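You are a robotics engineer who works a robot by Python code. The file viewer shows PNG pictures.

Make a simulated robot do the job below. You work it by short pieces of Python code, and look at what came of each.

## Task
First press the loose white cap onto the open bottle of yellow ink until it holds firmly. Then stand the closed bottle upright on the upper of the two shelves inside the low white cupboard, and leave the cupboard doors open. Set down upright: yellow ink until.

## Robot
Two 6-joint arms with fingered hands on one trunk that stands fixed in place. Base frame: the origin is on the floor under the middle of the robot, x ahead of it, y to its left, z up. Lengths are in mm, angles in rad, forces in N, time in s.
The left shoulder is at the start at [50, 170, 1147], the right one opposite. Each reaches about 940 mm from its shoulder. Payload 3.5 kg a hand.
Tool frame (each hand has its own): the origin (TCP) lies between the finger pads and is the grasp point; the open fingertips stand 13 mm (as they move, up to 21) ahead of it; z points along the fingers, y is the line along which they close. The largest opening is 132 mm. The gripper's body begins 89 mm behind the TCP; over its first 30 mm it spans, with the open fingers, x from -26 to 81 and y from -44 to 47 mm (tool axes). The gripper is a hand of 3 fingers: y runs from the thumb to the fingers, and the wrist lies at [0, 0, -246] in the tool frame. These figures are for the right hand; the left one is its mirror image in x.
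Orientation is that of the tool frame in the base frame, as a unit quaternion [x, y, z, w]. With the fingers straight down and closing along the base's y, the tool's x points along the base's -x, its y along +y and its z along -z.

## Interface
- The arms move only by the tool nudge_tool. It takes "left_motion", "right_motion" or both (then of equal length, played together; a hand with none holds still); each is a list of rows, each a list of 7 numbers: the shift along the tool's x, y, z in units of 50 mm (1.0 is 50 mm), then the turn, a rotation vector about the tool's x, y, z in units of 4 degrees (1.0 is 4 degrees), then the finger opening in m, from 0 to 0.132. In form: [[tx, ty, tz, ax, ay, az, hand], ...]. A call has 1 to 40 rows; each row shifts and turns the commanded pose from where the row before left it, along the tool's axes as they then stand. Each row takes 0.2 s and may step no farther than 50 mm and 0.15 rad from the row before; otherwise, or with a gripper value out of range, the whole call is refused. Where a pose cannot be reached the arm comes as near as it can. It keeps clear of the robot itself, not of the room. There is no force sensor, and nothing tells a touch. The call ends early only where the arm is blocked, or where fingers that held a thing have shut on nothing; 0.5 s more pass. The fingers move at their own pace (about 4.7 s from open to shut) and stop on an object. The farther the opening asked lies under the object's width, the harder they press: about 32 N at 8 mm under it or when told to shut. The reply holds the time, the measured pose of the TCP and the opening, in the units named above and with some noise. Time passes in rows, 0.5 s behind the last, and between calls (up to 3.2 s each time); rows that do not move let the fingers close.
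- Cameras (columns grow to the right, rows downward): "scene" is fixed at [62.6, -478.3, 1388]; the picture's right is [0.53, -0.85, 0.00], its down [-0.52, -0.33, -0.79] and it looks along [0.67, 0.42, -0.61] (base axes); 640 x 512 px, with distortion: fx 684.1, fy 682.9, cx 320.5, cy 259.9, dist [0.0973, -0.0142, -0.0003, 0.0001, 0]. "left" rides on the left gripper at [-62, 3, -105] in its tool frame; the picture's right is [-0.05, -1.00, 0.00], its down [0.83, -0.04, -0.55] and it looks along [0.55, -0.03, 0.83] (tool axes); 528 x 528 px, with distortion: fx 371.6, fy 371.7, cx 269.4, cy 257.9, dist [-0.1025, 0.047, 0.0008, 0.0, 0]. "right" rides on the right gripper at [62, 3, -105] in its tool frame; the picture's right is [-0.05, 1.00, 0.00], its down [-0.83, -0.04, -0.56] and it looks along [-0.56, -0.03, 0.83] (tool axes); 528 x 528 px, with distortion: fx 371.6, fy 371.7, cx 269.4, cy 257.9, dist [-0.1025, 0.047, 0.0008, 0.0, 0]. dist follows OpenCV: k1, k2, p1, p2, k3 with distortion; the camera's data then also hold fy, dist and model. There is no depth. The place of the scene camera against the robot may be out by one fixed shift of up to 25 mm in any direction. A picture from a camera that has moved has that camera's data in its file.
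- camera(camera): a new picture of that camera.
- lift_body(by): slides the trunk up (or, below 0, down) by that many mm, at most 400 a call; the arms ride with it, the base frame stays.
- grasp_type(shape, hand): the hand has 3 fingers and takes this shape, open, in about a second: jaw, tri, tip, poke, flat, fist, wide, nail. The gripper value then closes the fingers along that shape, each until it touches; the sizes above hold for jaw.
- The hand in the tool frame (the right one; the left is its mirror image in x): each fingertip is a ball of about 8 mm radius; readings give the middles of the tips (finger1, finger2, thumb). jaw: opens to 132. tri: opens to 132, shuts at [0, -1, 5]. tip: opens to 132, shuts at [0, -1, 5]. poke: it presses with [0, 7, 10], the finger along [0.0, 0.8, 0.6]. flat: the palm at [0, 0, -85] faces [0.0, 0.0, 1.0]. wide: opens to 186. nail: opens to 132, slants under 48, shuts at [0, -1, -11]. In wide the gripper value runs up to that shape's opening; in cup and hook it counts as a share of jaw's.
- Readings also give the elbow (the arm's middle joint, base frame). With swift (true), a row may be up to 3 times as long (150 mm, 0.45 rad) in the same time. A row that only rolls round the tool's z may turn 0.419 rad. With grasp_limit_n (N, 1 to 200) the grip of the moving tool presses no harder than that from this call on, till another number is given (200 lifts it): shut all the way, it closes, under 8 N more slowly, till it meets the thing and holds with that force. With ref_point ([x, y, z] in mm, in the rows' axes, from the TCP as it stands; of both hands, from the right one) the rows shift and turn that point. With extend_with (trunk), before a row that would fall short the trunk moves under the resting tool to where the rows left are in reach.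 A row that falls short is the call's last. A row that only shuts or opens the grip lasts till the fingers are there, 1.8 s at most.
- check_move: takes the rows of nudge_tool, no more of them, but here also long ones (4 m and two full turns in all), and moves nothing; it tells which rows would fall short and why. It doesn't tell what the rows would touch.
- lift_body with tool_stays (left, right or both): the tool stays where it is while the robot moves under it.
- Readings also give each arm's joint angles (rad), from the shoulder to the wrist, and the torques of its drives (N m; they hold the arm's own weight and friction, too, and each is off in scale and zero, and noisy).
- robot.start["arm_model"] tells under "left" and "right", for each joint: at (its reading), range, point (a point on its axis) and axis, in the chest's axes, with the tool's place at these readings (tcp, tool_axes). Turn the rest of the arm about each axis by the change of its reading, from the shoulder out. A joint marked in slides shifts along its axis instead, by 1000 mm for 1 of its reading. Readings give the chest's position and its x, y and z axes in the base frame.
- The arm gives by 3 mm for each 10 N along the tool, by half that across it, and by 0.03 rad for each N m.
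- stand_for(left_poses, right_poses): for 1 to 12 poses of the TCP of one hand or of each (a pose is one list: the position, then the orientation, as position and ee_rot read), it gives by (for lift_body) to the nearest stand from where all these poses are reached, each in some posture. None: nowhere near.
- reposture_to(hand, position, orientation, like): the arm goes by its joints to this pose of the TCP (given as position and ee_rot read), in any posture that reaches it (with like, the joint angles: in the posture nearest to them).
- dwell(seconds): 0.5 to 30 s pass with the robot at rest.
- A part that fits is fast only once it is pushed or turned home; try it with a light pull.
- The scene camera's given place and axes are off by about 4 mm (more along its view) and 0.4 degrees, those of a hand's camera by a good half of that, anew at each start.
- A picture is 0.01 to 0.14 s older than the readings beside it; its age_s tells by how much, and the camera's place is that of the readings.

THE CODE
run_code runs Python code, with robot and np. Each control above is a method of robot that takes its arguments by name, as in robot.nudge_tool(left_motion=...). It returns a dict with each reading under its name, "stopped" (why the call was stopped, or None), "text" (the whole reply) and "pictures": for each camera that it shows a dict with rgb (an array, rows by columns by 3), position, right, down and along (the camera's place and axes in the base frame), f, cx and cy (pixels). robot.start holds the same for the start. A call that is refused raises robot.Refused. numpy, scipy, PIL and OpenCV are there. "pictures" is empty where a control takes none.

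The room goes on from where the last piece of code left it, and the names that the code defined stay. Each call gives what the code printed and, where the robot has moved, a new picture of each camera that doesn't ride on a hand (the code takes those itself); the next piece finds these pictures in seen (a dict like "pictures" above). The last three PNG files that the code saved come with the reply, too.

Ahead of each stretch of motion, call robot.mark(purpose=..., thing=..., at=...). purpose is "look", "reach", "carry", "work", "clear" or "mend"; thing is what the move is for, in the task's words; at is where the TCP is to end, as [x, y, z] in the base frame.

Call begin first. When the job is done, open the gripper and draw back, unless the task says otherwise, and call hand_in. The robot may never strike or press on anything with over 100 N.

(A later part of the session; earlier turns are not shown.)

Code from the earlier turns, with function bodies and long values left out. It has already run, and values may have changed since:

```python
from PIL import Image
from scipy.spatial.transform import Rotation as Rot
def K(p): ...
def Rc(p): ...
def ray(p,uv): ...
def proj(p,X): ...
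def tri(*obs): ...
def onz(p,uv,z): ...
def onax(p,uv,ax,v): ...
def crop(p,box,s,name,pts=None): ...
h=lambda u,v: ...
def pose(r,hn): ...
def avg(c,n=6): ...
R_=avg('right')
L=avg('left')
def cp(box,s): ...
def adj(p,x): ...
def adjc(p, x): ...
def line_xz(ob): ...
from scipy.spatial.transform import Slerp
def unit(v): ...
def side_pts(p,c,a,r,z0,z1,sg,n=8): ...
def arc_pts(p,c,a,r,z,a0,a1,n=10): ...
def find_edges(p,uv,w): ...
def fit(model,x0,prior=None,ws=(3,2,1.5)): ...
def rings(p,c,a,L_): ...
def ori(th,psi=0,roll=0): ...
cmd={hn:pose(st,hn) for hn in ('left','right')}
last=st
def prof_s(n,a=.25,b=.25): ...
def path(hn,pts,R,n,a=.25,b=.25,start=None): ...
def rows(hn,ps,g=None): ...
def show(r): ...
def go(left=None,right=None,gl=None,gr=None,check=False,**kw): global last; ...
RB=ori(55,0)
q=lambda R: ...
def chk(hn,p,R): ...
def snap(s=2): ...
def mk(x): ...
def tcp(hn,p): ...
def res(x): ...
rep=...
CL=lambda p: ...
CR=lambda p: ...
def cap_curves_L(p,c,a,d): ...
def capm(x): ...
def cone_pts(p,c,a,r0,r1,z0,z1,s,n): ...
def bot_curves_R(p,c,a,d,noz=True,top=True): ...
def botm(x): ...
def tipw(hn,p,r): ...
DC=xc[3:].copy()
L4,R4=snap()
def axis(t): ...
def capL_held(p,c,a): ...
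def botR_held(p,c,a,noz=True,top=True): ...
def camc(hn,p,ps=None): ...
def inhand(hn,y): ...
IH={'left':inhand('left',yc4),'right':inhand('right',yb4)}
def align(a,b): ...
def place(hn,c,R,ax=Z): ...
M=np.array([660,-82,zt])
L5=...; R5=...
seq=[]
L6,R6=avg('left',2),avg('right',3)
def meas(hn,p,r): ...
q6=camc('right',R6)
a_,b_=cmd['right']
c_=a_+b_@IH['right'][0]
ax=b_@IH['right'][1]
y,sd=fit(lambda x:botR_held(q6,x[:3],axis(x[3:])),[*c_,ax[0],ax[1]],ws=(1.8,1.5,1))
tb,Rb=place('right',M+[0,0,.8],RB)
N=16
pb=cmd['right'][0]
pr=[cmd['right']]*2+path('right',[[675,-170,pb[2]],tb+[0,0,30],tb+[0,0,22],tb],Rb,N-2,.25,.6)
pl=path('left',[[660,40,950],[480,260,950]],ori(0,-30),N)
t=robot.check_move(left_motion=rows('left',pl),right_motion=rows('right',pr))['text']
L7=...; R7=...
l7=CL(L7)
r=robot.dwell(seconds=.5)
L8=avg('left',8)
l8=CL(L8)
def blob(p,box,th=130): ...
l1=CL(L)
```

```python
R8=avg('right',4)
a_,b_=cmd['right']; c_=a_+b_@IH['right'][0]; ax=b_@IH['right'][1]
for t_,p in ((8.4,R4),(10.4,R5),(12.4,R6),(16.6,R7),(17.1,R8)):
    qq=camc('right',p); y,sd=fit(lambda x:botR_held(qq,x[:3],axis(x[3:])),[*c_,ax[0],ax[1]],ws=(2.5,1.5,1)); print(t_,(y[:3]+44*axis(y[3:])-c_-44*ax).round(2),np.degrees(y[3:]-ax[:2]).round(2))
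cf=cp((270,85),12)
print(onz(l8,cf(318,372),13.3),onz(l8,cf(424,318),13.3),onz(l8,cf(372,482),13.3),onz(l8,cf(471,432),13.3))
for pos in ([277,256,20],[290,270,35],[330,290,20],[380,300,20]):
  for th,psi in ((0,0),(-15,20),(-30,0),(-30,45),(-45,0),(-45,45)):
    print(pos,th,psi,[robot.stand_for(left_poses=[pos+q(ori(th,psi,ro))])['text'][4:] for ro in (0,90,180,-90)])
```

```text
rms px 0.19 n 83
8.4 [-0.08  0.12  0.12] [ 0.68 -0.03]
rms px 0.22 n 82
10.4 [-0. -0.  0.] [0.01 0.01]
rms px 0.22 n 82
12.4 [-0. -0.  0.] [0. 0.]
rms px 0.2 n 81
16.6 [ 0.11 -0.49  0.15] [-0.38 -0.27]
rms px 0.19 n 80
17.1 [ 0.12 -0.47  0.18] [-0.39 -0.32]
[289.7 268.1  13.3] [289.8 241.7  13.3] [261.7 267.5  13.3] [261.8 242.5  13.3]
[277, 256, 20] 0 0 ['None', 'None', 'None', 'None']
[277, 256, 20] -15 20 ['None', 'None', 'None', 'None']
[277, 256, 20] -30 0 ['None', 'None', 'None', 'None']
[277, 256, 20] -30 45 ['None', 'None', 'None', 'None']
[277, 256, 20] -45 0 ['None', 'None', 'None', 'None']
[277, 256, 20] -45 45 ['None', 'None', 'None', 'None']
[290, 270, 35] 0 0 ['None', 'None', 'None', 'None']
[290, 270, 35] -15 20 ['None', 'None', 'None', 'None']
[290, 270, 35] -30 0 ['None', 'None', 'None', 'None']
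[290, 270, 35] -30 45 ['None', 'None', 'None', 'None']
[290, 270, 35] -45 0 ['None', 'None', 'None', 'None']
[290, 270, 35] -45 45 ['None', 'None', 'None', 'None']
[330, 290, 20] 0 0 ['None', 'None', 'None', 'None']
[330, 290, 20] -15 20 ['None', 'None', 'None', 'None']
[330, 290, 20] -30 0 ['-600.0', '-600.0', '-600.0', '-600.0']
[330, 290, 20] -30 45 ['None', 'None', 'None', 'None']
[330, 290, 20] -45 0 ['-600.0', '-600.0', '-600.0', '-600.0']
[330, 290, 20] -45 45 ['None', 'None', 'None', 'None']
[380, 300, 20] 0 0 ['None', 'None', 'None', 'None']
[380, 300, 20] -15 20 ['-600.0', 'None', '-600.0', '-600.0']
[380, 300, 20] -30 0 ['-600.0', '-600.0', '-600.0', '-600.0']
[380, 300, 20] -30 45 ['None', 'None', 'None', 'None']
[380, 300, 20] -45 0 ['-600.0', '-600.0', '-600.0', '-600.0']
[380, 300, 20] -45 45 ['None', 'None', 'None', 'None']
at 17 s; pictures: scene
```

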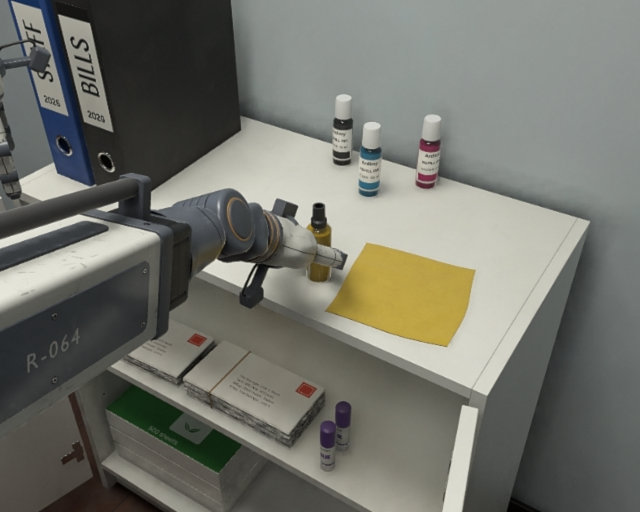

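```python
def chk(hn,p,R,g=None,n=8,via=None):
    ps=path(hn,[p],R,n,0,0) if via is None else path(hn,[via],R,n,0,0)+path(hn,[p],R,n,0,0,start=(np.array(via,float),R))
    return robot.check_move(**{hn+'_motion':rows(hn,ps,g)})['text'].split('\n'+hn+' fingertips')[0]
for pos,th,psi,ro in (([277,256,20],-45,0,0),([277,256,20],-30,30,150),([277,256,20],-15,30,150),([290,270,35],-30,30,150),([380,300,20],0,0,0),([380,300,20],0,0,180)):
    print(pos,th,psi,ro,chk('left',pos,ori(th,psi,ro),.04),'\n')
```

```text
[277, 256, 20] -45 0 0 left hand would fall short: row 4, 5, 6, 7, 8 (row 4: the arm would meet the robot's body; short by 90.0 mm and 0.087 rad; no clear posture reaches the last pose from here; with extend_with the robot looks for a place from which the rows are in reach) 

[277, 256, 20] -30 30 150 left hand would fall short: row 1, 3, 4, 5, 6, 7, 8 (row 1: joint 3 at its end (1 is at the shoulder); short by 11.0 mm and 0.035 rad; no clear posture reaches the last pose from here; with extend_with the robot looks for a place from which the rows are in reach) 

[277, 256, 20] -15 30 150 left hand would fall short: row 1, 3, 4, 5, 6, 7, 8 (row 1: joint 3 at its end (1 is at the shoulder); short by 31.0 mm and 0.087 rad; no clear posture reaches the last pose from here; with extend_with the robot looks for a place from which the rows are in reach) 

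[290, 270, 35] -30 30 150 left hand would fall short: row 3, 4, 5, 6, 7, 8 (row 3: the arm would meet the robot's body; short by 19.0 mm and 0.052 rad; no clear posture reaches the last pose from here; with extend_with the robot looks for a place from which the rows are in reach) 

[380, 300, 20] 0 0 0 left hand would fall short: row 4, 5, 6, 7, 8 (row 4: the arm would meet the robot's body; short by 111.0 mm and 0.052 rad; no clear posture reaches the last pose from here; with extend_with the robot looks for a place from which the rows are in reach) 

[380, 300, 20] 0 0 180 left hand would fall short: row 4, 5, 6, 7, 8 (row 4: the arm would meet the robot's body; short by 111.0 mm and 0.297 rad; no clear posture reaches the last pose from here; with extend_with the robot looks for a place from which the rows are in reach)
at 17 s; pictures: scene
```

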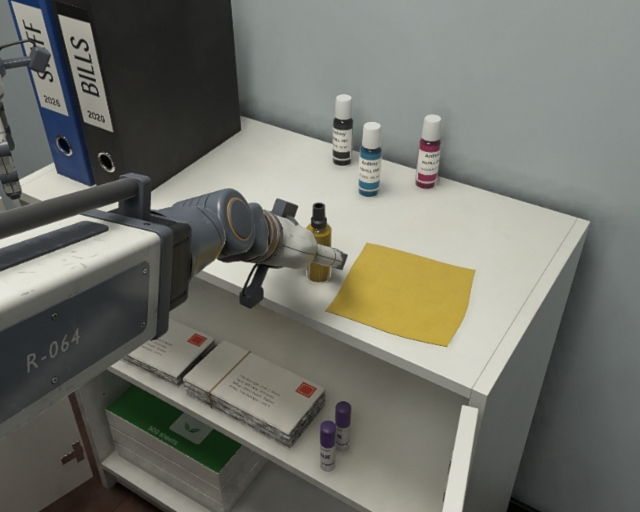

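```python
def shoulder(hn,zc=None): return np.array([50,170 if hn=='left' else -170,(zc or last['chest position'][2])+1.])
def armpose(hn,p,R,zc=None):
    v=np.array(p)-246*R[:,2]-shoulder(hn,zc); Ln=np.linalg.norm(v)
    return np.array([np.degrees(np.arctan2(v[1],v[0])),np.degrees(np.arcsin(v[2]/Ln)),Ln,np.degrees(np.arccos(np.clip(v@R[:,2]/Ln,-1,1)))]).round(1)
for yaw in (-10,0,10,20,30,45):
    out=[]
    for pit in range(20,54,2):
        w=shoulder('left')+600*np.array([np.cos(np.radians(pit))*np.cos(np.radians(yaw)),np.cos(np.radians(pit))*np.sin(np.radians(yaw)),-np.sin(np.radians(pit))])
        t=chk('left',w-[0,0,246],ori(0,-30),via=[600,260,800])
        if not t.startswith('every'): out=(pit,t[:150]);break
    print(yaw,out)
```

```text
-10 (40, "left hand would fall short: row 16 (row 16: the arm would meet the robot's body; short by 17.0 mm and 0.0 rad; the last pose is in reach with the trun")
0 (42, "left hand would fall short: row 16 (row 16: the arm would meet the robot's body; short by 18.0 mm and 0.0 rad; the last pose is in reach with the trun")
10 (40, "left hand would fall short: row 16 (row 16: the arm would meet the robot's body; short by 16.0 mm and 0.0 rad; the last pose is in reach with the trun")
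20 (38, "left hand would fall short: row 16 (row 16: the arm would meet the robot's body; short by 21.0 mm and 0.0 rad; the last pose is in reach with the trun")
30 (34, "left hand would fall short: row 16 (row 16: the arm would meet the robot's body; short by 14.0 mm and 0.0 rad; the last pose is in reach with the trun")
45 (30, "left hand would fall short: row 16 (row 16: the arm would meet the robot's body; short by 19.0 mm and 0.0 rad; the last pose is in reach with the trun")
at 17 s; pictures: scene
```

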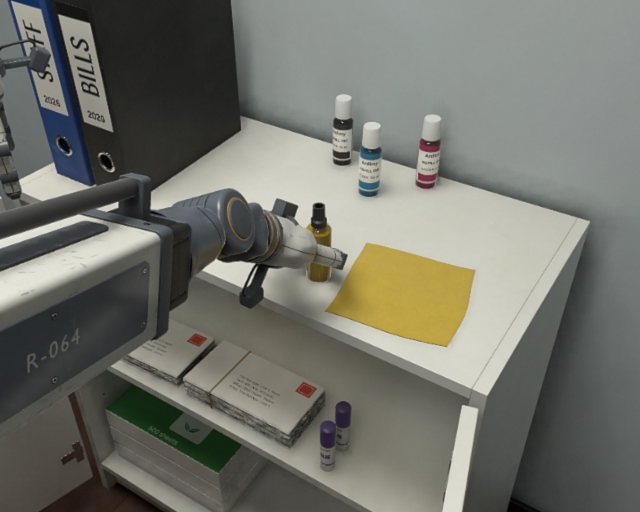

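```python
def wpath(hn,wpts,R,n,a=.25,b=.25,start=None):
    p0,R0=start or cmd[hn]
    return [(w+246*Q[:,2],Q) for w,Q in path(hn,wpts,R,n,a,b,start=(p0-246*R0[:,2],R0))]
pr=wpath('right',[[470,-83,1050],[490,-110,1150]],ori(0,0),11)
print(np.array([np.r_[p,armpose('right',p,Q)] for p,Q in pr]).round())
t=robot.check_move(right_motion=rows('right',pr,.062))['text']; print(t)
if t.startswith('every'):
    robot.mark(purpose='mend',thing='bottle of yellow ink (let go, to fetch the fallen cap)',at=pr[-1][0].round().tolist())
    go(right=[cmd['right']],gr=.062)
    R9=avg('right',3); crop(R9,(0,0,528,528),2,'right.png')
    qq=camc('right',R9); y,sd=fit(lambda x:botR_held(qq,x[:3],axis(x[3:])),[*c_,0,0],ws=(3,1.5,1)); print(y[:3].round(2),np.degrees(y[3:]).round(2)); bot_free=y.copy(); pose_free=cmd['right']
    r=go(right=pr)
```

```text
[[ 655.  -83.  845.   12.  -19.  447.   22.]
 [ 647.  -83.  844.   12.  -18.  445.   26.]
 [ 632.  -84.  844.   11.  -16.  442.   34.]
 [ 614.  -86.  846.   11.  -13.  440.   42.]
 [ 594.  -89.  850.   11.  -11.  439.   50.]
 [ 573.  -93.  857.   10.   -8.  438.   59.]
 [ 551.  -97.  866.   10.   -6.  439.   68.]
 [ 528. -102.  878.    9.   -4.  440.   76.]
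 [ 507. -106.  892.    8.   -1.  442.   84.]
 [ 494. -109.  901.    8.   -0.  444.   89.]
 [ 490. -110.  904.    8.    0.  444.   90.]]
every row is in reach
right fingertips at the last pose, as now bent (base frame): [[477.0, -87.0, 899.0], [501.0, -87.0, 900.0], [489.0, -131.0, 902.0]]
t 18.5 stopped None chest [0.7, 0.4, 1146.0]
left [478.8 258.1 949.9] err [-1.2 -1.9 -0.1] rot err [ 0.   -0.    0.09] w 99.4 
   tips [[-12.0, 58.4, 5.3], [12.5, 57.3, 5.5], [0.3, -58.9, 5.5]] 
   q [0.204, 1.686, 0.0, 0.021, 0.002, -1.684, 0.845] tau [-0.02, 10.61, 1.33, 2.59, 0.0, 0.14, 0.1]
right [655.2 -83.3 846.1] err [-2.2 -0.1  0.4] rot err [-0.03 -0.03  0.12] w 61.4 
   tips [[11.9, 38.0, 6.2], [-12.1, 39.6, 4.2], [-0.1, -40.0, 4.1]] 
   q [-0.202, 1.232, 0.0, 0.024, -0.436, -0.361, -1.021] tau [0.85, 13.34, 0.4, -6.47, 0.28, 0.51, 0.01]
rms px 0.24 n 68
[658.15 -82.31 799.71] [ 0.62 -0.2 ]
t 21.2 stopped None chest [0.7, 0.4, 1146.0]
left [478.7 258.1 949.9] err [-1.3 -1.9 -0.1] rot err [ 0.   -0.    0.09] w 99.4 
   tips [[-12.0, 58.4, 5.3], [12.5, 57.3, 5.5], [0.3, -58.9, 5.5]] 
   q [0.204, 1.686, 0.0, 0.021, 0.002, -1.684, 0.845] tau [0.04, 10.71, 1.31, 2.61, 0.0, 0.15, 0.09]
right [ 489.  -109.   903.7] err [-1.   1.  -0.3] rot err [-0.11 -0.23 -0.11] w 61.4 
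   tips [[11.9, 38.0, 6.2], [-12.1, 39.6, 4.2], [-0.1, -40.0, 4.1]] 
   q [-0.138, 1.581, 0.0, 0.021, -0.002, -1.578, -1.431] tau [0.4, 13.18, 0.46, 2.43, 0.32, -0.13, 0.09]
at 21 s; pictures: scene, right.png
```

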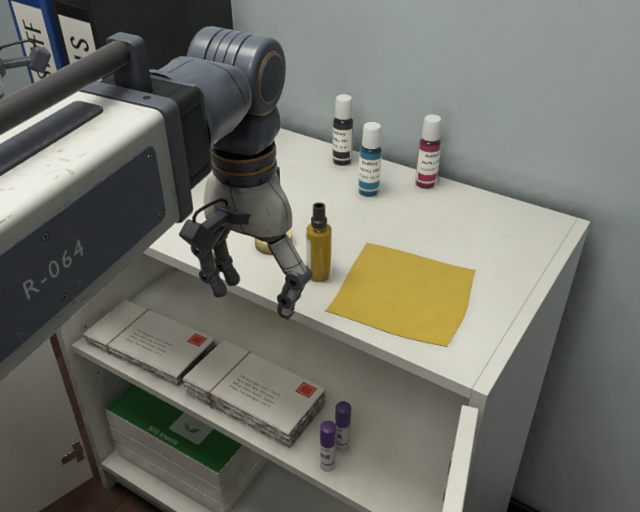

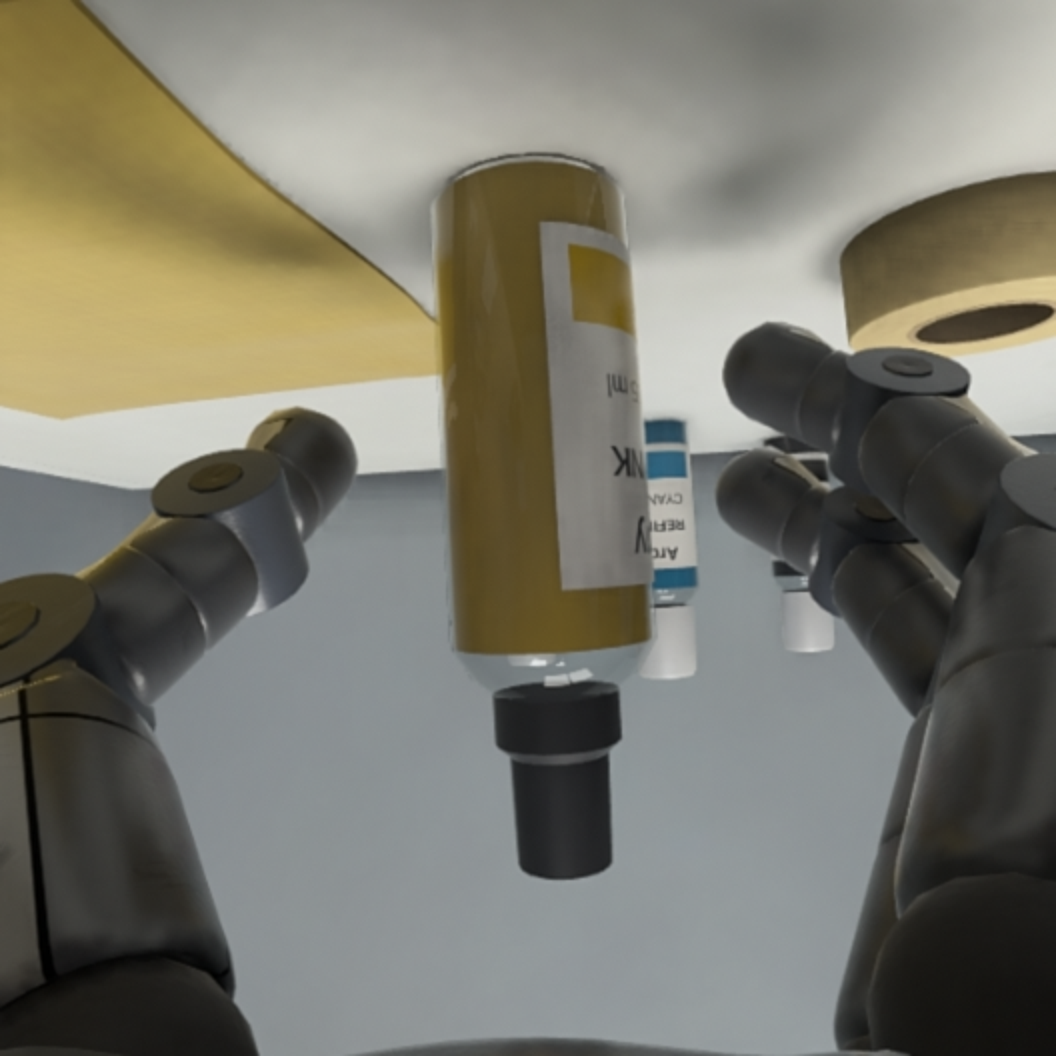

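```python
S9=avg('scene'); R10=avg('right')
def lift(by,**kw):
    global last
    z0=last['chest position'][2]; t0=last['clock']
    r=robot.lift_body(by=by,**kw); last=r; dz=r['chest position'][2]-z0
    if not r['stopped'] and abs(dz-by)<3: dz=by
    for hn in ('left','right'):
        if kw.get('tool_stays') not in (hn,'both'): cmd[hn]=(cmd[hn][0]+[0,0,dz],cmd[hn][1])
    show(r); print(r['trunk travel left (down, up)']); return r
robot.mark(purpose='mend',thing='loose white cap on the floor',at=[480,260,320])
r=lift(-400); L11,R11=avg('left'),avg('right'); c11=dict(cmd)
if not r['stopped']:
    r=lift(max(-400,r['trunk travel left (down, up)'][0])); L12,R12=snap(); c12=dict(cmd); rep(L12,R12)
crop(R11,(0,0,528,528),2,'right.png')
```

```text
t 26.7 stopped None chest [0.6, 0.8, 747.8]
left [479.3 258.4 550.3] err [-0.7 -1.6  0.3] rot err [-0.11  0.03  0.09] w 99.4 
   tips [[-12.0, 58.4, 5.3], [12.5, 57.3, 5.5], [0.3, -58.9, 5.5]] 
   q [0.204, 1.682, 0.0, 0.021, 0.002, -1.681, 0.845] tau [-0.3, 10.21, 1.32, 2.34, -0.02, 0.21, 0.14]
right [ 490.  -110.6  504.4] err [ 0.  -0.6  0.4] rot err [-0.11 -0.23 -0.11] w 61.4 
   tips [[11.9, 38.0, 6.2], [-12.1, 39.6, 4.2], [-0.1, -40.0, 4.1]] 
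   q [-0.136, 1.58, 0.0, 0.021, -0.002, -1.574, -1.433] tau [1.32, 12.33, 0.24, 2.02, 0.43, -0.02, 0.05]
[-232.0, 478.0]
t 30.1 stopped None chest [-0.3, 0.7, 516.1]
left [479.8 258.1 318.3] err [-0.2 -1.9  0.3] rot err [ 0.   -0.    0.09] w 99.4 
   tips [[-12.0, 58.4, 5.3], [12.5, 57.3, 5.5], [0.3, -58.9, 5.5]] 
   q [0.204, 1.682, 0.0, 0.021, 0.002, -1.681, 0.845] tau [0.14, 10.32, 1.37, 2.42, 0.0, 0.22, 0.1]
right [ 488.8 -109.5  273.7] err [-1.2  0.5  1.7] rot err [-0.11 -0.23 -0.11] w 61.4 
   tips [[11.9, 38.0, 6.2], [-12.1, 39.6, 4.2], [-0.1, -40.0, 4.1]] 
   q [-0.136, 1.58, 0.0, 0.021, -0.002, -1.576, -1.433] tau [1.03, 11.99, 0.27, 1.9, 0.34, -0.09, 0.07]
[0.0, 710.0]
left cam-derived [478.1 259.3 319.2] [-1.9 -0.7  1.2] [-0.05 -0.09  0.11]
right cam-derived [ 489.1 -110.8  272.5] [-0.9 -0.8  0.5] [-0.17 -0.23 -0.13]
at 30 s; pictures: scene, left.png, right.png
```

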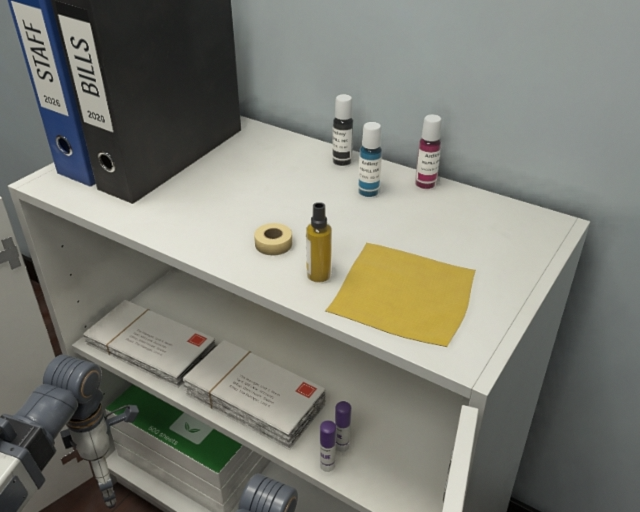

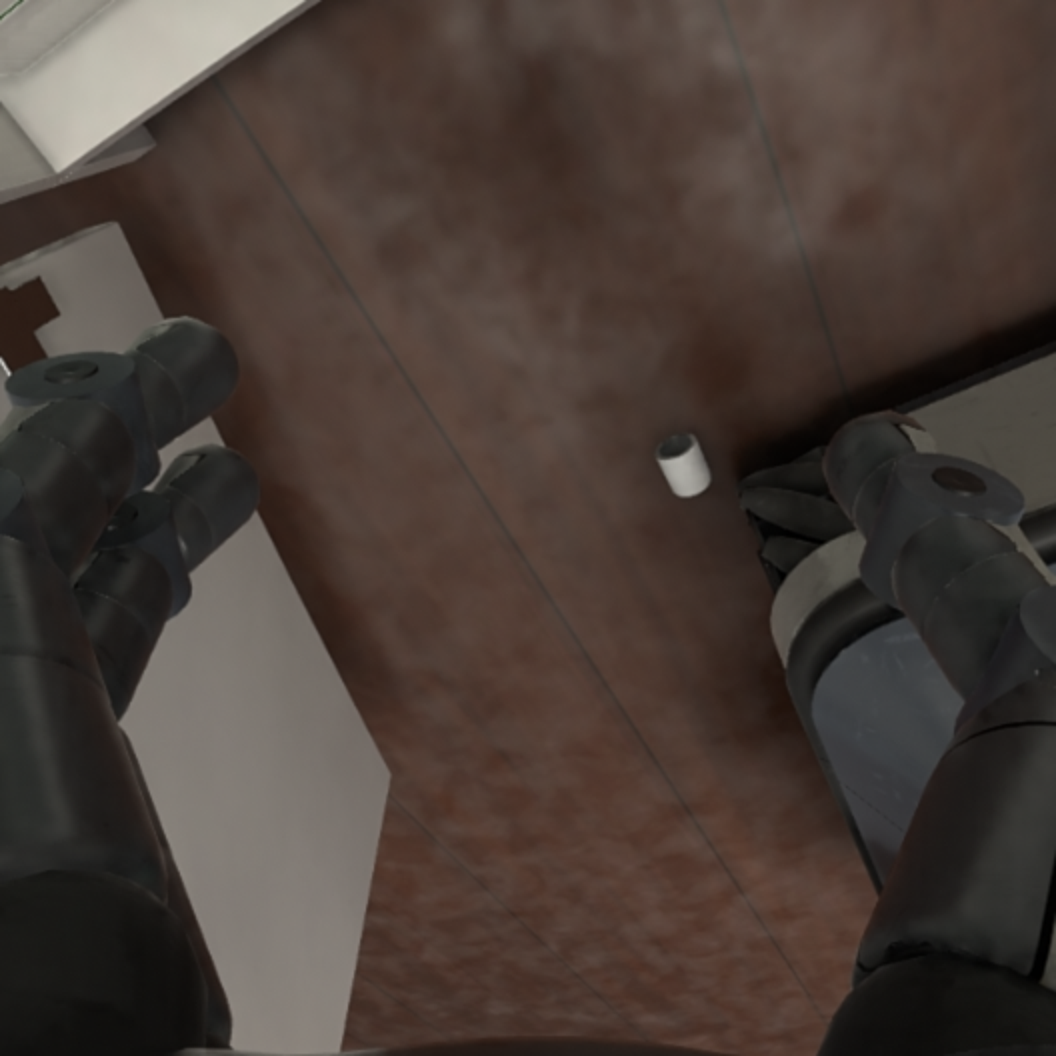

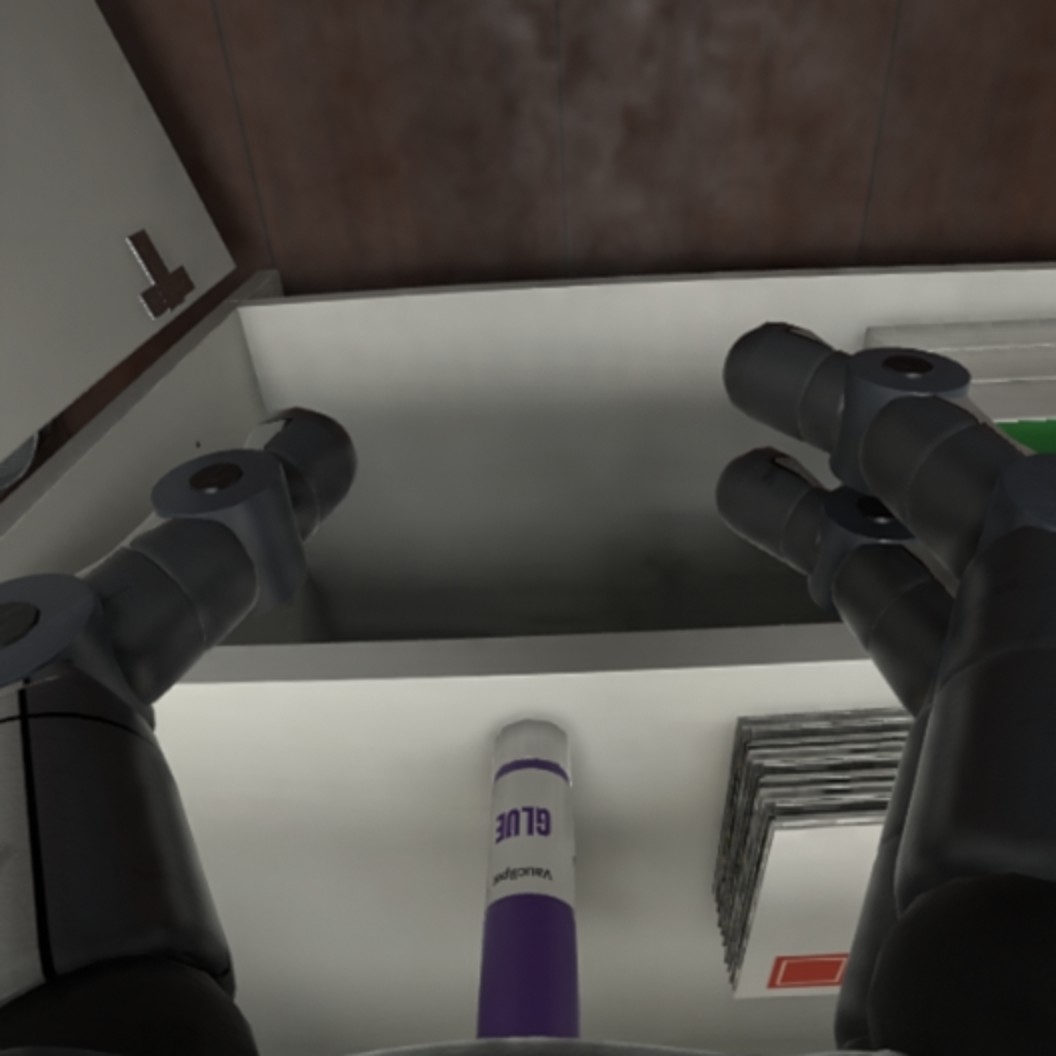

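```python
S12=avg('scene')
l12=camc('left',L12); l11=camc('left',L11,c11['left'])
def floorcap(p,x):
    a=-np.array([np.cos(x[2]),np.sin(x[2]),0]); c=np.array([x[0],x[1],x[3] if len(x)>3 else 13.2])-16*a; return c,a
def fc_curves(p,x):
    c,a=floorcap(p,x); r,rt,H=DC
    return [(p,side_pts(p,c,a,r,2,29,s,8)) for s in (1,-1)]+[(p,arc_pts(p,c,a,r,H-1,-60,60,8)),(p,arc_pts(p,c,a,r,0,-50,50,8))]
for p in (l12,CL(L12),L12,l11):
    uv=h(685,470) if p is not l11 else None
    if uv is None: uv=proj(p,[*y[:2],13.2])[0]
    X=onz(p,uv,16); y,sd=fit(lambda x:fc_curves(p,x),[X[0],X[1],0],ws=(3,2,1.2)); print(y.round(2),sd.round(2))
    if p is l12: yf=y.copy()
crop(l12,(310,195,420,300),10,'a.png',rings(l12,*floorcap(l12,yf),[(13.3,0),(13.3,31)]))
def reach(pos,R,g=None):
    t=chk('left',pos,R,g,n=10,via=np.array(pos)+[110,25,70]); return t
for th,psi,ro in ((-38,0,0),(-38,0,90),(-38,0,-90),(-38,0,-179),(-45,0,0),(-38,-15,0),(-30,0,0)):
  for pos in ([290,256,35],[280,256,22]):
    R=ori(th,psi,ro); print(th,psi,ro,pos,armpose('left',pos,R),reach(pos,R,.04)[:260])
```

```text
rms px 0.25 n 32
[279.93 254.33   0.  ] [0.18 0.14 0.01]
rms px 0.26 n 32
[279.16 255.7    0.  ] [0.18 0.14 0.01]
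rms px 0.28 n 32
[282.45 254.96   0.  ] [0.19 0.14 0.01]
rms px 0.27 n 32
[278.08 253.52  -0.  ] [0.21 0.23 0.02]
-38 0 0 [290, 256, 35] [ 12.4 -35.7 493.7  91.6] left hand would fall short: row 20 (row 20: the arm would meet the robot's body; short by 14.0 mm and 0.0 rad; no clear posture reaches the last pose from here; with extend_with the robot looks for a place from which the rows are in reach)
-38 0 0 [280, 256, 22] [ 12.7 -37.6 493.6  89.7] left hand would fall short: row 19, 20 (row 19: the arm would meet the robot's body; short by 13.0 mm and 0.0 rad; no clear posture reaches the last pose from here; with extend_with the robot looks for a place from which the rows are in reach)
-38 0 90 [290, 256, 35] [ 12.4 -35.7 493.7  91.6] left hand would fall short: row 16, 17, 18, 19, 20 (row 16: the arm would meet the robot's body; short by 10.0 mm and 0.0 rad; no clear posture reaches the last pose from here; with extend_with the robot looks for a place from which the rows are in reach)
-38 0 90 [280, 256, 22] [ 12.7 -37.6 493.6  89.7] left hand would fall short: row 15, 16, 17, 18, 19, 20 (row 15: the arm would meet the robot's body; short by 6.0 mm and 0.0 rad; no clear posture reaches the last pose from here; with extend_with the robot looks for a place from which the rows are in reach)
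-38 0 -90 [290, 256, 35] [ 12.4 -35.7 493.7  91.6] left hand would fall short: row 18, 19, 20 (row 18: the arm would meet the robot's body; short by 6.0 mm and 0.0 rad; no clear posture reaches the last pose from here; with extend_with the robot looks for a place from which the rows are in reach)
-38 0 -90 [280, 256, 22] [ 12.7 -37.6 493.6  89.7] left hand would fall short: row 18, 19, 20 (row 18: the arm would meet the robot's body; short by 7.0 mm and 0.0 rad; no clear posture reaches the last pose from here; with extend_with the robot looks for a place from which the rows are in reach)
-38 0 -179 [290, 256, 35] [ 12.4 -35.7 493.7  91.6] left hand would fall short: row 19, 20 (row 19: the arm would meet the robot's body; short by 11.0 mm and 0.0 rad; no clear posture reaches the last pose from here; with extend_with the robot looks for a place from which the rows are in reach)
-38 0 -179 [280, 256, 22] [ 12.7 -37.6 493.6  89.7] left hand would fall short: row 18, 19, 20 (row 18: the arm would meet the robot's body; short by 9.0 mm and 0.0 rad; no clear posture reaches the last pose from here; with extend_with the robot looks for a place from which the rows are in reach)
-45 0 0 [290, 256, 35] [ 11.7 -36.1 523.2  98.2] left hand would fall short: row 20 (row 20: the arm would meet the robot's body; short by 14.0 mm and 0.0 rad; no clear posture reaches the last pose from here; with extend_with the robot looks for a place from which the rows are in reach)
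-45 0 0 [280, 256, 22] [ 12.  -37.9 523.2  96.4] left hand would fall short: row 19, 20 (row 19: the arm would meet the robot's body; short by 12.0 mm and 0.0 rad; no clear posture reaches the last pose from here; with extend_with the robot looks for a place from which the rows are in reach)
-38 -15 0 [290, 256, 35] [  6.9 -36.5 484.3  89.4] left hand would fall short: row 18, 19, 20 (row 18: the arm would meet the robot's body; short by 10.0 mm and 0.0 rad; no clear posture reaches the last pose from here; with extend_with the robot looks for a place from which the rows are in reach)
-38 -15 0 [280, 256, 22] [  7.1 -38.5 484.3  87.5] left hand would fall short: row 17, 18, 19, 20 (row 17: the arm would meet the robot's body; short by 9.0 mm and 0.0 rad; no clear posture reaches the last pose from here; with extend_with the robot looks for a place from which the rows are in reach)
-30 0 0 [290, 256, 35] [ 13.3 -35.8 460.   83.6] left hand would fall short: row 20 (row 20: the arm would meet the robot's body; short by 14.0 mm and 0.0 rad; no clear posture reaches the last pose from here; with extend_with the robot looks for a place from which the rows are in reach)
-30 0 0 [280, 256, 22] [ 13.7 -37.8 460.   81.5] left hand would fall short: row 19, 20 (row 19: the arm would meet the robot's body; short by 11.0 mm and 0.0 rad; no clear posture reaches the last pose from here; with extend_with the robot looks for a place from which the rows are in reach)
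at 30 s; pictures: scene, a.png
```

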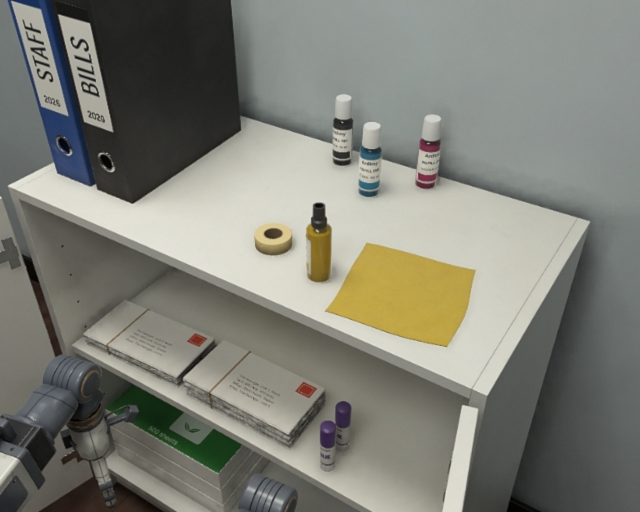

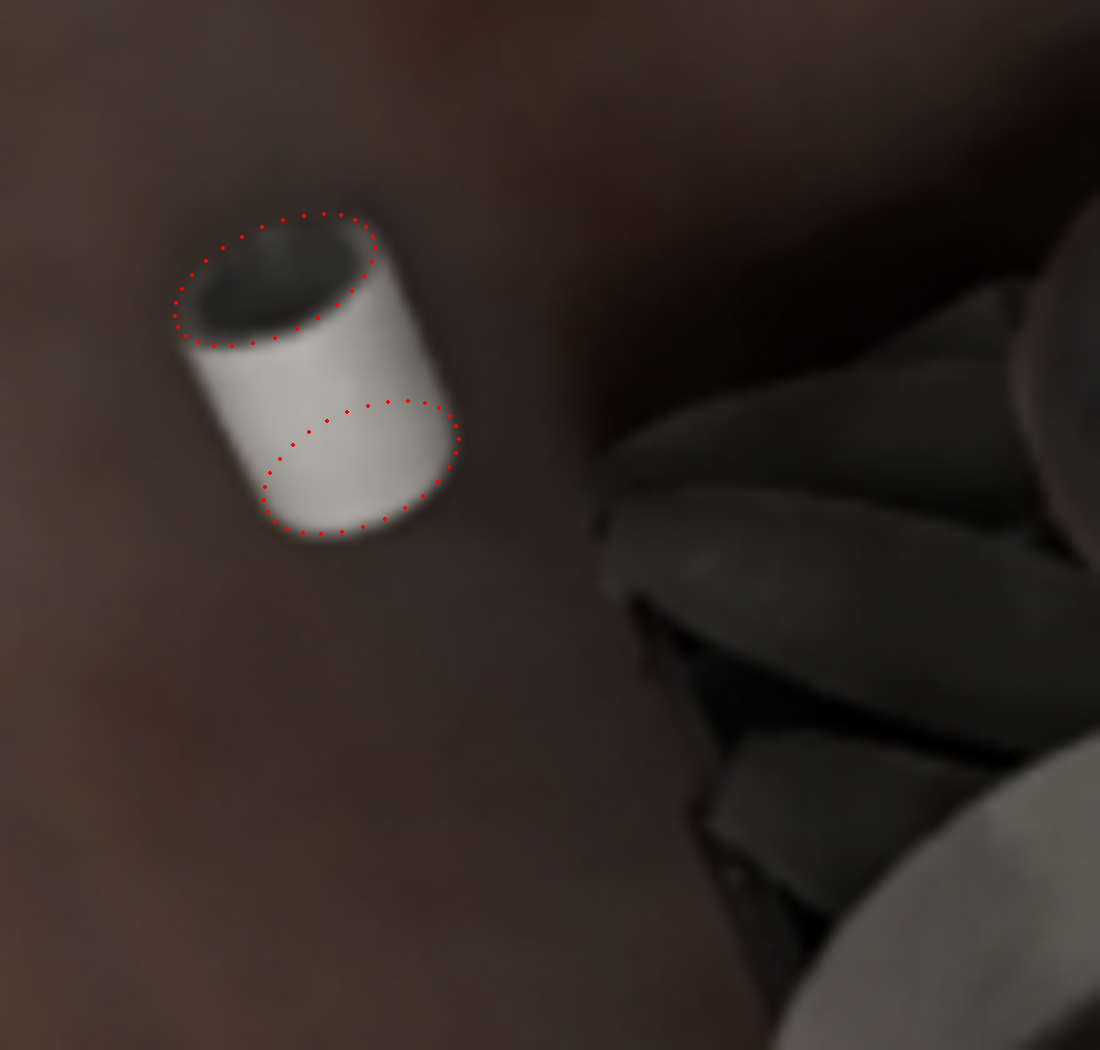

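```python
import re
def probe(p0,p1,R,n=30,hn='left',via=None):
    p0=np.array(p0,float);p1=np.array(p1,float)
    v=p0+[40,0,60] if via is None else via
    ps=path(hn,[v],R,7,0,0)+path(hn,[p0],R,3,0,0,start=(np.array(v,float),R))+path(hn,[p1],R,n,0,0,start=(p0,R))
    t=robot.check_move(**{hn+'_motion':rows(hn,ps)})['text']
    m=re.search(r'\(row (\d+): (.*?); short by ([\d.]+) mm and ([\d.]+)',t)
    if not m: return None
    i=int(m.group(1))-1; return i,(ps[i][0]-unit(p1-p0)*float(m.group(3))).round(1),m.group(2),m.group(3),m.group(4)
R=ori(-38,0,0)
for y_ in (256,290,300,305,310,315,320,325,330): print('x probe, TCP y',y_,probe([315,y_,110],[270,y_,110],R))
for y_ in (170,200,230,250,270,290,320,350):
    o=probe([350,y_,50],[350,y_,-70],R); print('z probe',y_,o,armpose('left',o[1],R) if o else '')
def tool_pt(hn,uv,xv):
    p=dict(L if hn=='left' else R_); p=camc(hn,p,(np.zeros(3),np.eye(3))); return onax(p,uv,0,xv)
for w,pts in {12:[(717,460),(940,583),(333,362),(134,468)],41:[(805,468),(1025,603),(232,362),(38,482)],60:[(856,475),None,(173,366)],99:[(959,481),None,(72,370)]}.items():
    print(w,[tool_pt('left',h(*uv),-11 if i<2 else -23) for i,uv in enumerate(pts) if uv])
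```

```text
x probe, TCP y 256 None
x probe, TCP y 290 None
x probe, TCP y 300 None
x probe, TCP y 305 None
x probe, TCP y 310 None
x probe, TCP y 315 None
x probe, TCP y 320 None
x probe, TCP y 325 None
x probe, TCP y 330 None
z probe 170 (38, array([350., 170., -63.]), "the arm would meet the robot's body", '3.0', '0.0') [  0.  -40.5 594.1  87.5]
z probe 200 (36, array([350., 200., -54.]), "the arm would meet the robot's body", '4.0', '0.0') [  3.8 -39.8 589.1  88.1]
z probe 230 (35, array([350., 230., -50.]), "the arm would meet the robot's body", '4.0', '0.0') [  7.6 -39.3 588.8  88.4]
z probe 250 (33, array([350., 250., -42.]), "the arm would meet the robot's body", '4.0', '0.0') [ 10.  -38.5 586.2  89. ]
z probe 270 (32, array([350., 270., -37.]), "the arm would meet the robot's body", '5.0', '0.0') [ 12.5 -37.9 586.2  89.4]
z probe 290 (31, array([350., 290., -34.]), "the arm would meet the robot's body", '4.0', '0.0') [ 14.9 -37.4 588.1  89.7]
z probe 320 (30, array([350., 320., -30.]), "the arm would meet the robot's body", '4.0', '0.0') [ 18.4 -36.6 592.5  90. ]
z probe 350 (29, array([350., 350., -26.]), "the arm would meet the robot's body", '4.0', '0.0') [ 21.7 -35.7 598.5  90.3]
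12 [array([-11. , -23.7, -14.2]), array([-11. , -44.3, -40.5]), array([-23. ,  28.5, -14.3]), array([-23. ,  42. , -42.3])]
41 [array([-11. , -36.2, -15.3]), array([-11. , -53.1, -43.7]), array([-23. ,  41.3, -15.4]), array([-23. ,  50. , -45.5])]
60 [array([-11. , -43.2, -16.6]), array([-23. ,  48.3, -17.3])]
99 [array([-11. , -58.6, -16.9]), array([-23. ,  60.2, -19.5])]
at 30 s; pictures: scene
```

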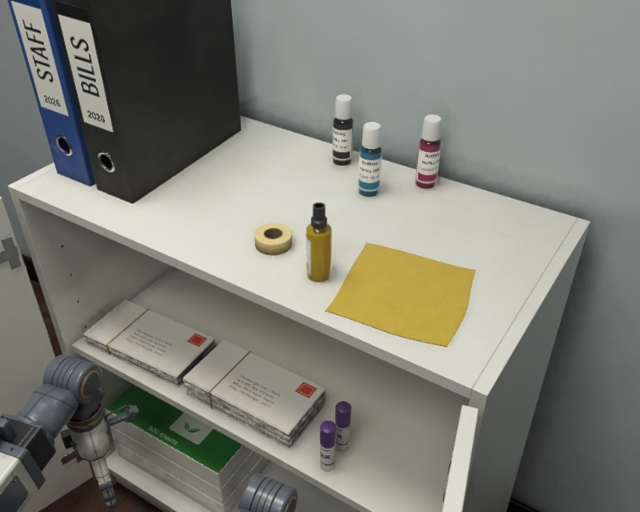

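```python
for z_ in (30,45,60,80,100,130,170,210):
    print(z_,[(y_,(lambda o:o and (float(o[1][0]),o[3]))(probe([310,y_,z_],[220,y_,z_],R))) for y_ in (256,290,305,315,325)])
```

```text
30 [(256, (298.0, '3.0')), (290, (298.0, '3.0')), (305, (298.0, '3.0')), (315, (292.0, '3.0')), (325, (274.0, '3.0'))]
45 [(256, (301.0, '3.0')), (290, (301.0, '3.0')), (305, (301.0, '3.0')), (315, (301.0, '3.0')), (325, (254.0, '4.0'))]
60 [(256, (301.0, '3.0')), (290, (301.0, '3.0')), (305, (301.0, '3.0')), (315, (301.0, '3.0')), (325, (238.0, '3.0'))]
80 [(256, (301.0, '3.0')), (290, (301.0, '3.0')), (305, (301.0, '3.0')), (315, (301.0, '3.0')), (325, None)]
100 [(256, (301.0, '3.0')), (290, (301.0, '3.0')), (305, (301.0, '3.0')), (315, (301.0, '3.0')), (325, (227.0, '4.0'))]
130 [(256, (301.0, '3.0')), (290, (301.0, '3.0')), (305, (301.0, '3.0')), (315, (301.0, '3.0')), (325, (245.0, '4.0'))]
170 [(256, (355.0, '5.0')), (290, (301.0, '3.0')), (305, (301.0, '3.0')), (315, (301.0, '3.0')), (325, (264.0, '5.0'))]
210 [(256, (382.6, '14.0')), (290, (380.6, '12.0')), (305, (378.6, '10.0')), (315, (378.6, '10.0')), (325, (379.6, '11.0'))]
at 30 s; pictures: scene
```

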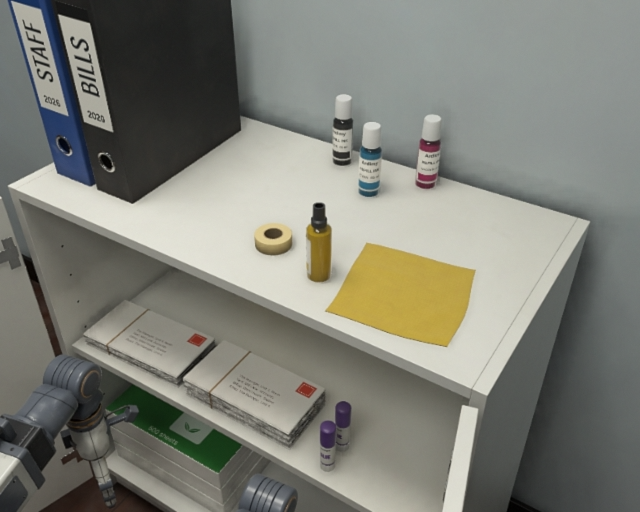

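```python
RF=ori(-40,0,8)
pl=wpath('left',[np.array([322,255,52])-246*RF[:,2]+[10,0,100],np.array([322,255,52])-246*RF[:,2]],RF,16,.25,.4)
print(np.array([np.r_[p,p-246*Q[:,2],armpose('left',p,Q)] for p,Q in pl]).round())
t=robot.check_move(left_motion=rows('left',pl,.036))['text']; print(t)
if t.startswith('every'):
    robot.mark(purpose='mend',thing='loose white cap on the floor',at=[322,255,52])
    r=go(pl,gl=.036)
    L13=avg('left'); crop(L13,(0,0,528,528),2,'left.png'); rep(L13,R12)
```

```text
[[478. 261. 314. 480. 260. 560.  12.   6. 442.  96.]
 [473. 262. 303. 481. 260. 549.  12.   4. 441.  96.]
 [464. 265. 285. 481. 259. 530.  12.   2. 441.  95.]
 [451. 267. 260. 482. 259. 504.  12.  -2. 442.  95.]
 [437. 270. 233. 483. 258. 474.  12.  -6. 444.  95.]
 [422. 271. 207. 484. 258. 444.  11.  -9. 449.  94.]
 [407. 271. 181. 485. 257. 414.  11. -13. 455.  94.]
 [392. 271. 157. 485. 256. 384.  11. -17. 463.  95.]
 [377. 269. 134. 485. 256. 354.  11. -20. 472.  95.]
 [363. 267. 111. 485. 256. 325.  11. -24. 483.  95.]
 [350. 264.  92. 484. 255. 299.  11. -26. 493.  96.]
 [340. 261.  78. 483. 255. 278.  11. -28. 502.  96.]
 [332. 259.  66. 482. 255. 261.  11. -30. 509.  97.]
 [327. 257.  58. 481. 255. 250.  11. -31. 514.  97.]
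 [323. 255.  54. 480. 255. 243.  11. -32. 517.  97.]
 [322. 255.  52. 480. 255. 240.  11. -32. 518.  97.]]
every row is in reach
left fingertips at the last pose, as now bent (base frame): [[321.0, 313.0, 45.0], [303.0, 308.0, 60.0], [326.0, 195.0, 43.0]]
t 33.6 stopped None chest [-0.3, 0.7, 516.1]
left [322.4 253.5  52.6] err [ 0.4 -1.5  0.6] rot err [-0.14 -0.06  0.22] w 36.4 
   tips [[-12.1, 25.6, 4.8], [12.1, 25.5, 4.6], [-0.5, -26.9, 3.9]] 
   q [0.192, 1.011, 0.0, 0.096, -0.122, -1.696, 1.548] tau [-0.37, 9.89, 1.31, -16.78, -0.08, -0.36, 0.09]
right [ 488.9 -109.5  273.2] err [-1.1  0.5  1.2] rot err [-0.11 -0.23 -0.11] w 61.4 
   tips [[11.9, 38.0, 6.2], [-12.1, 39.6, 4.2], [-0.1, -40.0, 4.1]] 
   q [-0.136, 1.58, 0.0, 0.021, -0.002, -1.574, -1.433] tau [0.88, 12.38, 0.42, 2.11, 0.38, -0.11, 0.1]
left cam-derived [321.1 254.6  53.5] [-0.9 -0.4  1.5] [-0.07 -0.13  0.12]
right cam-derived [ 489.1 -110.8  272.5] [-0.9 -0.8  0.5] [-0.17 -0.23 -0.13]
at 34 s; pictures: scene, left.png
```

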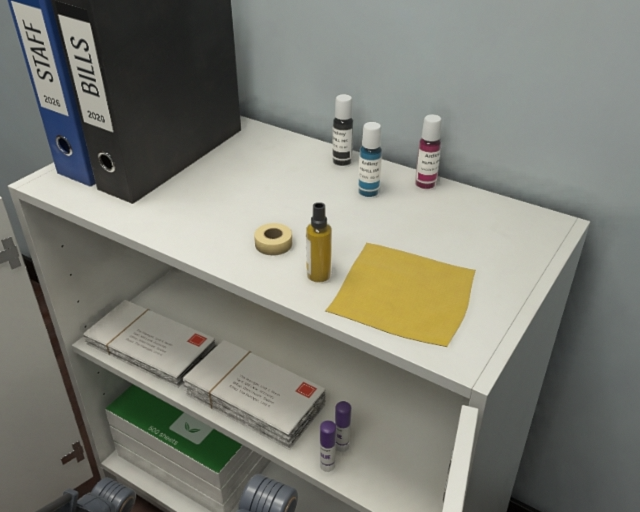

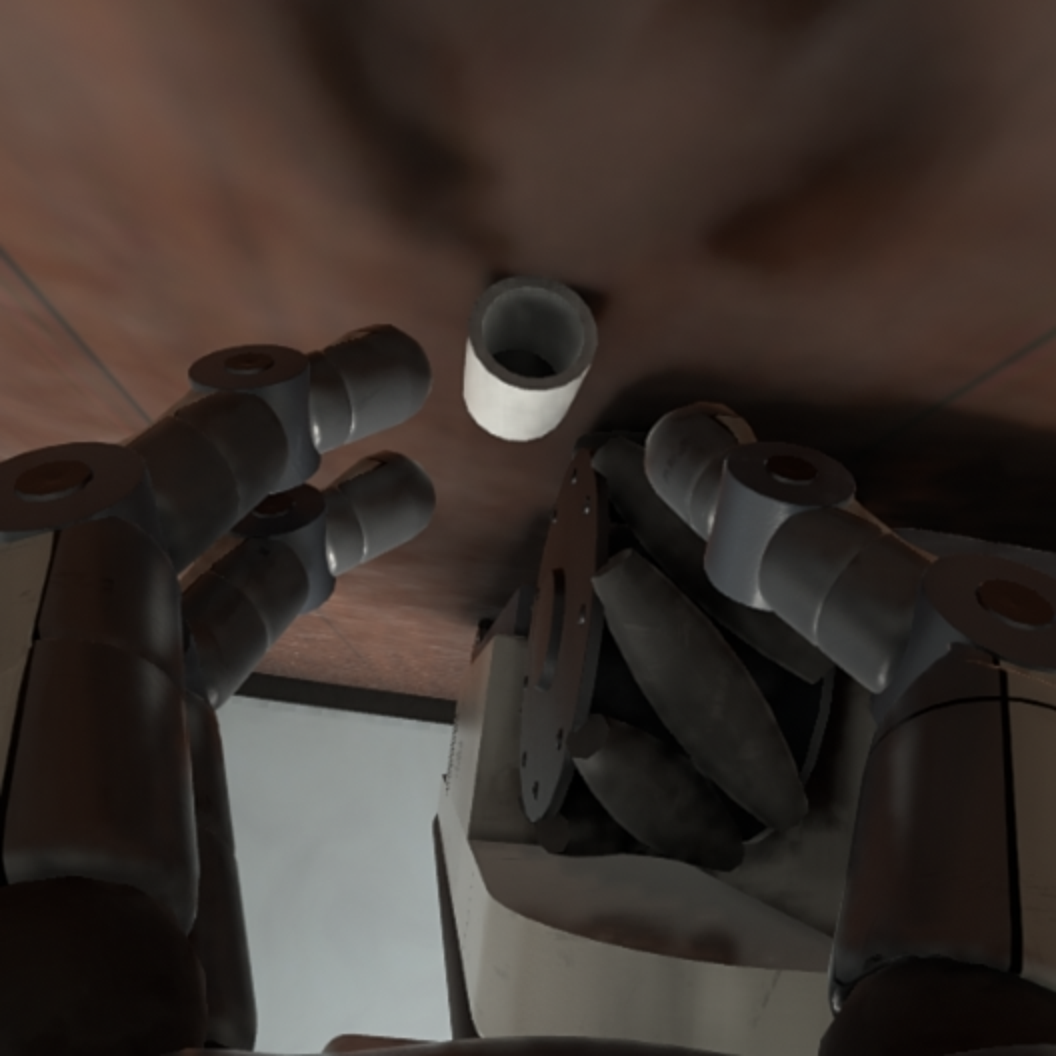

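```python
l13=camc('left',L13)
def fc2(p,x):
    c,a=floorcap(p,x); r,rt,H=DC
    return [(p,side_pts(p,c,a,r,2,29,s,8)) for s in (1,-1)]+[(p,arc_pts(p,c,a,r,H-1.3,-55,55,10)),(p,arc_pts(p,c,a,r,0,-60,60,12)),(p,arc_pts(p,c,a,r,0,100,260,14))]
X=onz(l13,h(533,332),13.3); print(X)
yf,sd=fit(lambda x:fc2(l13,x),[X[0]-16,X[1],0,13.3],ws=(3,2,1.2)); print(yf.round(2),sd.round(2))
c,a=floorcap(l13,yf)
print('inner r',fit(lambda x:[(l13,arc_pts(l13,c,a,x[0],0,-80,80,14))],[10.6],ws=(2,1.2)))
crop(l13,(200,120,340,250),8,'a.png',rings(l13,c,a,[(13.3,0),(13.3,31)]))
TP=np.array([[-12,20,5],[12,20,5],[0,-21,3.5]])
for th,psi,ro in ((-40,0,8),(-40,0,4),(-35,0,8),(-45,0,10),(-40,5,8),(-40,-5,8),(-35,5,8)):
    R=ori(th,psi,ro)
    for z_ in (17,19.5):
        p1=np.array([275,yf[1],z_]); p0=p1+[30,0,0]
        ps=path('left',[p0],R,5,0,0)+path('left',[p1],R,10,0,0,start=(p0,R))
        t=robot.check_move(left_motion=rows('left',ps))['text']; m=re.search(r'\(row (\d+): (.*?); short by ([\d.]+)',t)
        i=int(m.group(1))-2 if m else len(ps)-1
        print(th,psi,ro,ps[i][0].round(1),armpose('left',*ps[i]),(ps[i][0]+TP@R.T).round(1).tolist())
```

```text
[297.8 257.5  13.3]
rms px 0.34 n 37
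[283.74 257.35   0.01  14.27] [0.39 0.07 0.01 0.22]
rms px 0.28 n 13
inner r (array([10.61609426]), array([0.05880167]))
-40 0 8 [281.  257.4  17. ] [ 12.7 -38.  506.1  91.3] [[284.8, 278.8, 7.3], [266.6, 275.5, 22.6], [281.0, 236.6, 12.4]]
-40 0 8 [281.  257.4  19.5] [ 12.7 -37.8 504.6  91.5] [[284.8, 278.8, 9.8], [266.6, 275.5, 25.1], [281.0, 236.6, 14.9]]
-40 0 4 [281.  257.4  17. ] [ 12.7 -38.  506.1  91.3] [[285.9, 278.1, 6.4], [267.5, 276.5, 21.8], [279.9, 236.4, 13.4]]
-40 0 4 [287.  257.4  19.5] [ 12.5 -37.4 509.2  91.9] [[291.9, 278.1, 8.9], [273.5, 276.5, 24.3], [285.9, 236.4, 15.9]]
-35 0 8 [281.  257.4  17. ] [ 13.2 -38.  485.   86.3] [[285.6, 278.8, 7.7], [266.1, 275.5, 21.3], [281.4, 236.6, 12.5]]
-35 0 8 [281.  257.4  19.5] [ 13.2 -37.8 483.5  86.5] [[285.6, 278.8, 10.2], [266.1, 275.5, 23.8], [281.4, 236.6, 15.0]]
-45 0 10 [281.  257.4  17. ] [ 12.2 -38.2 527.2  96.1] [[283.4, 279.1, 7.6], [266.7, 275.0, 24.3], [281.1, 236.7, 11.9]]
-45 0 10 [281.  257.4  19.5] [ 12.2 -38.  525.7  96.3] [[283.4, 279.1, 10.1], [266.7, 275.0, 26.8], [281.1, 236.7, 14.4]]
-40 5 8 [281.  257.4  17. ] [ 14.6 -37.8 508.2  91.8] [[282.9, 279.1, 7.3], [265.0, 274.2, 22.6], [282.8, 236.6, 12.4]]
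-40 5 8 [281.  257.4  19.5] [ 14.6 -37.6 506.7  92. ] [[282.9, 279.1, 9.8], [265.0, 274.2, 25.1], [282.8, 236.6, 14.9]]
-40 -5 8 [281.  257.4  17. ] [ 10.7 -38.2 503.5  90.7] [[286.6, 278.4, 7.3], [268.2, 276.7, 22.6], [279.2, 236.6, 12.4]]
-40 -5 8 [287.  257.4  19.5] [ 10.6 -37.6 506.6  91.3] [[292.6, 278.4, 9.8], [274.2, 276.7, 25.1], [285.2, 236.6, 14.9]]
-35 5 8 [281.  257.4  17. ] [ 15.  -37.8 487.   86.8] [[283.7, 279.1, 7.7], [264.6, 274.1, 21.3], [283.2, 236.7, 12.5]]
-35 5 8 [281.  257.4  19.5] [ 15.  -37.6 485.4  87. ] [[283.7, 279.1, 10.2], [264.6, 274.1, 23.8], [283.2, 236.7, 15.0]]
at 34 s; pictures: scene, a.png
```

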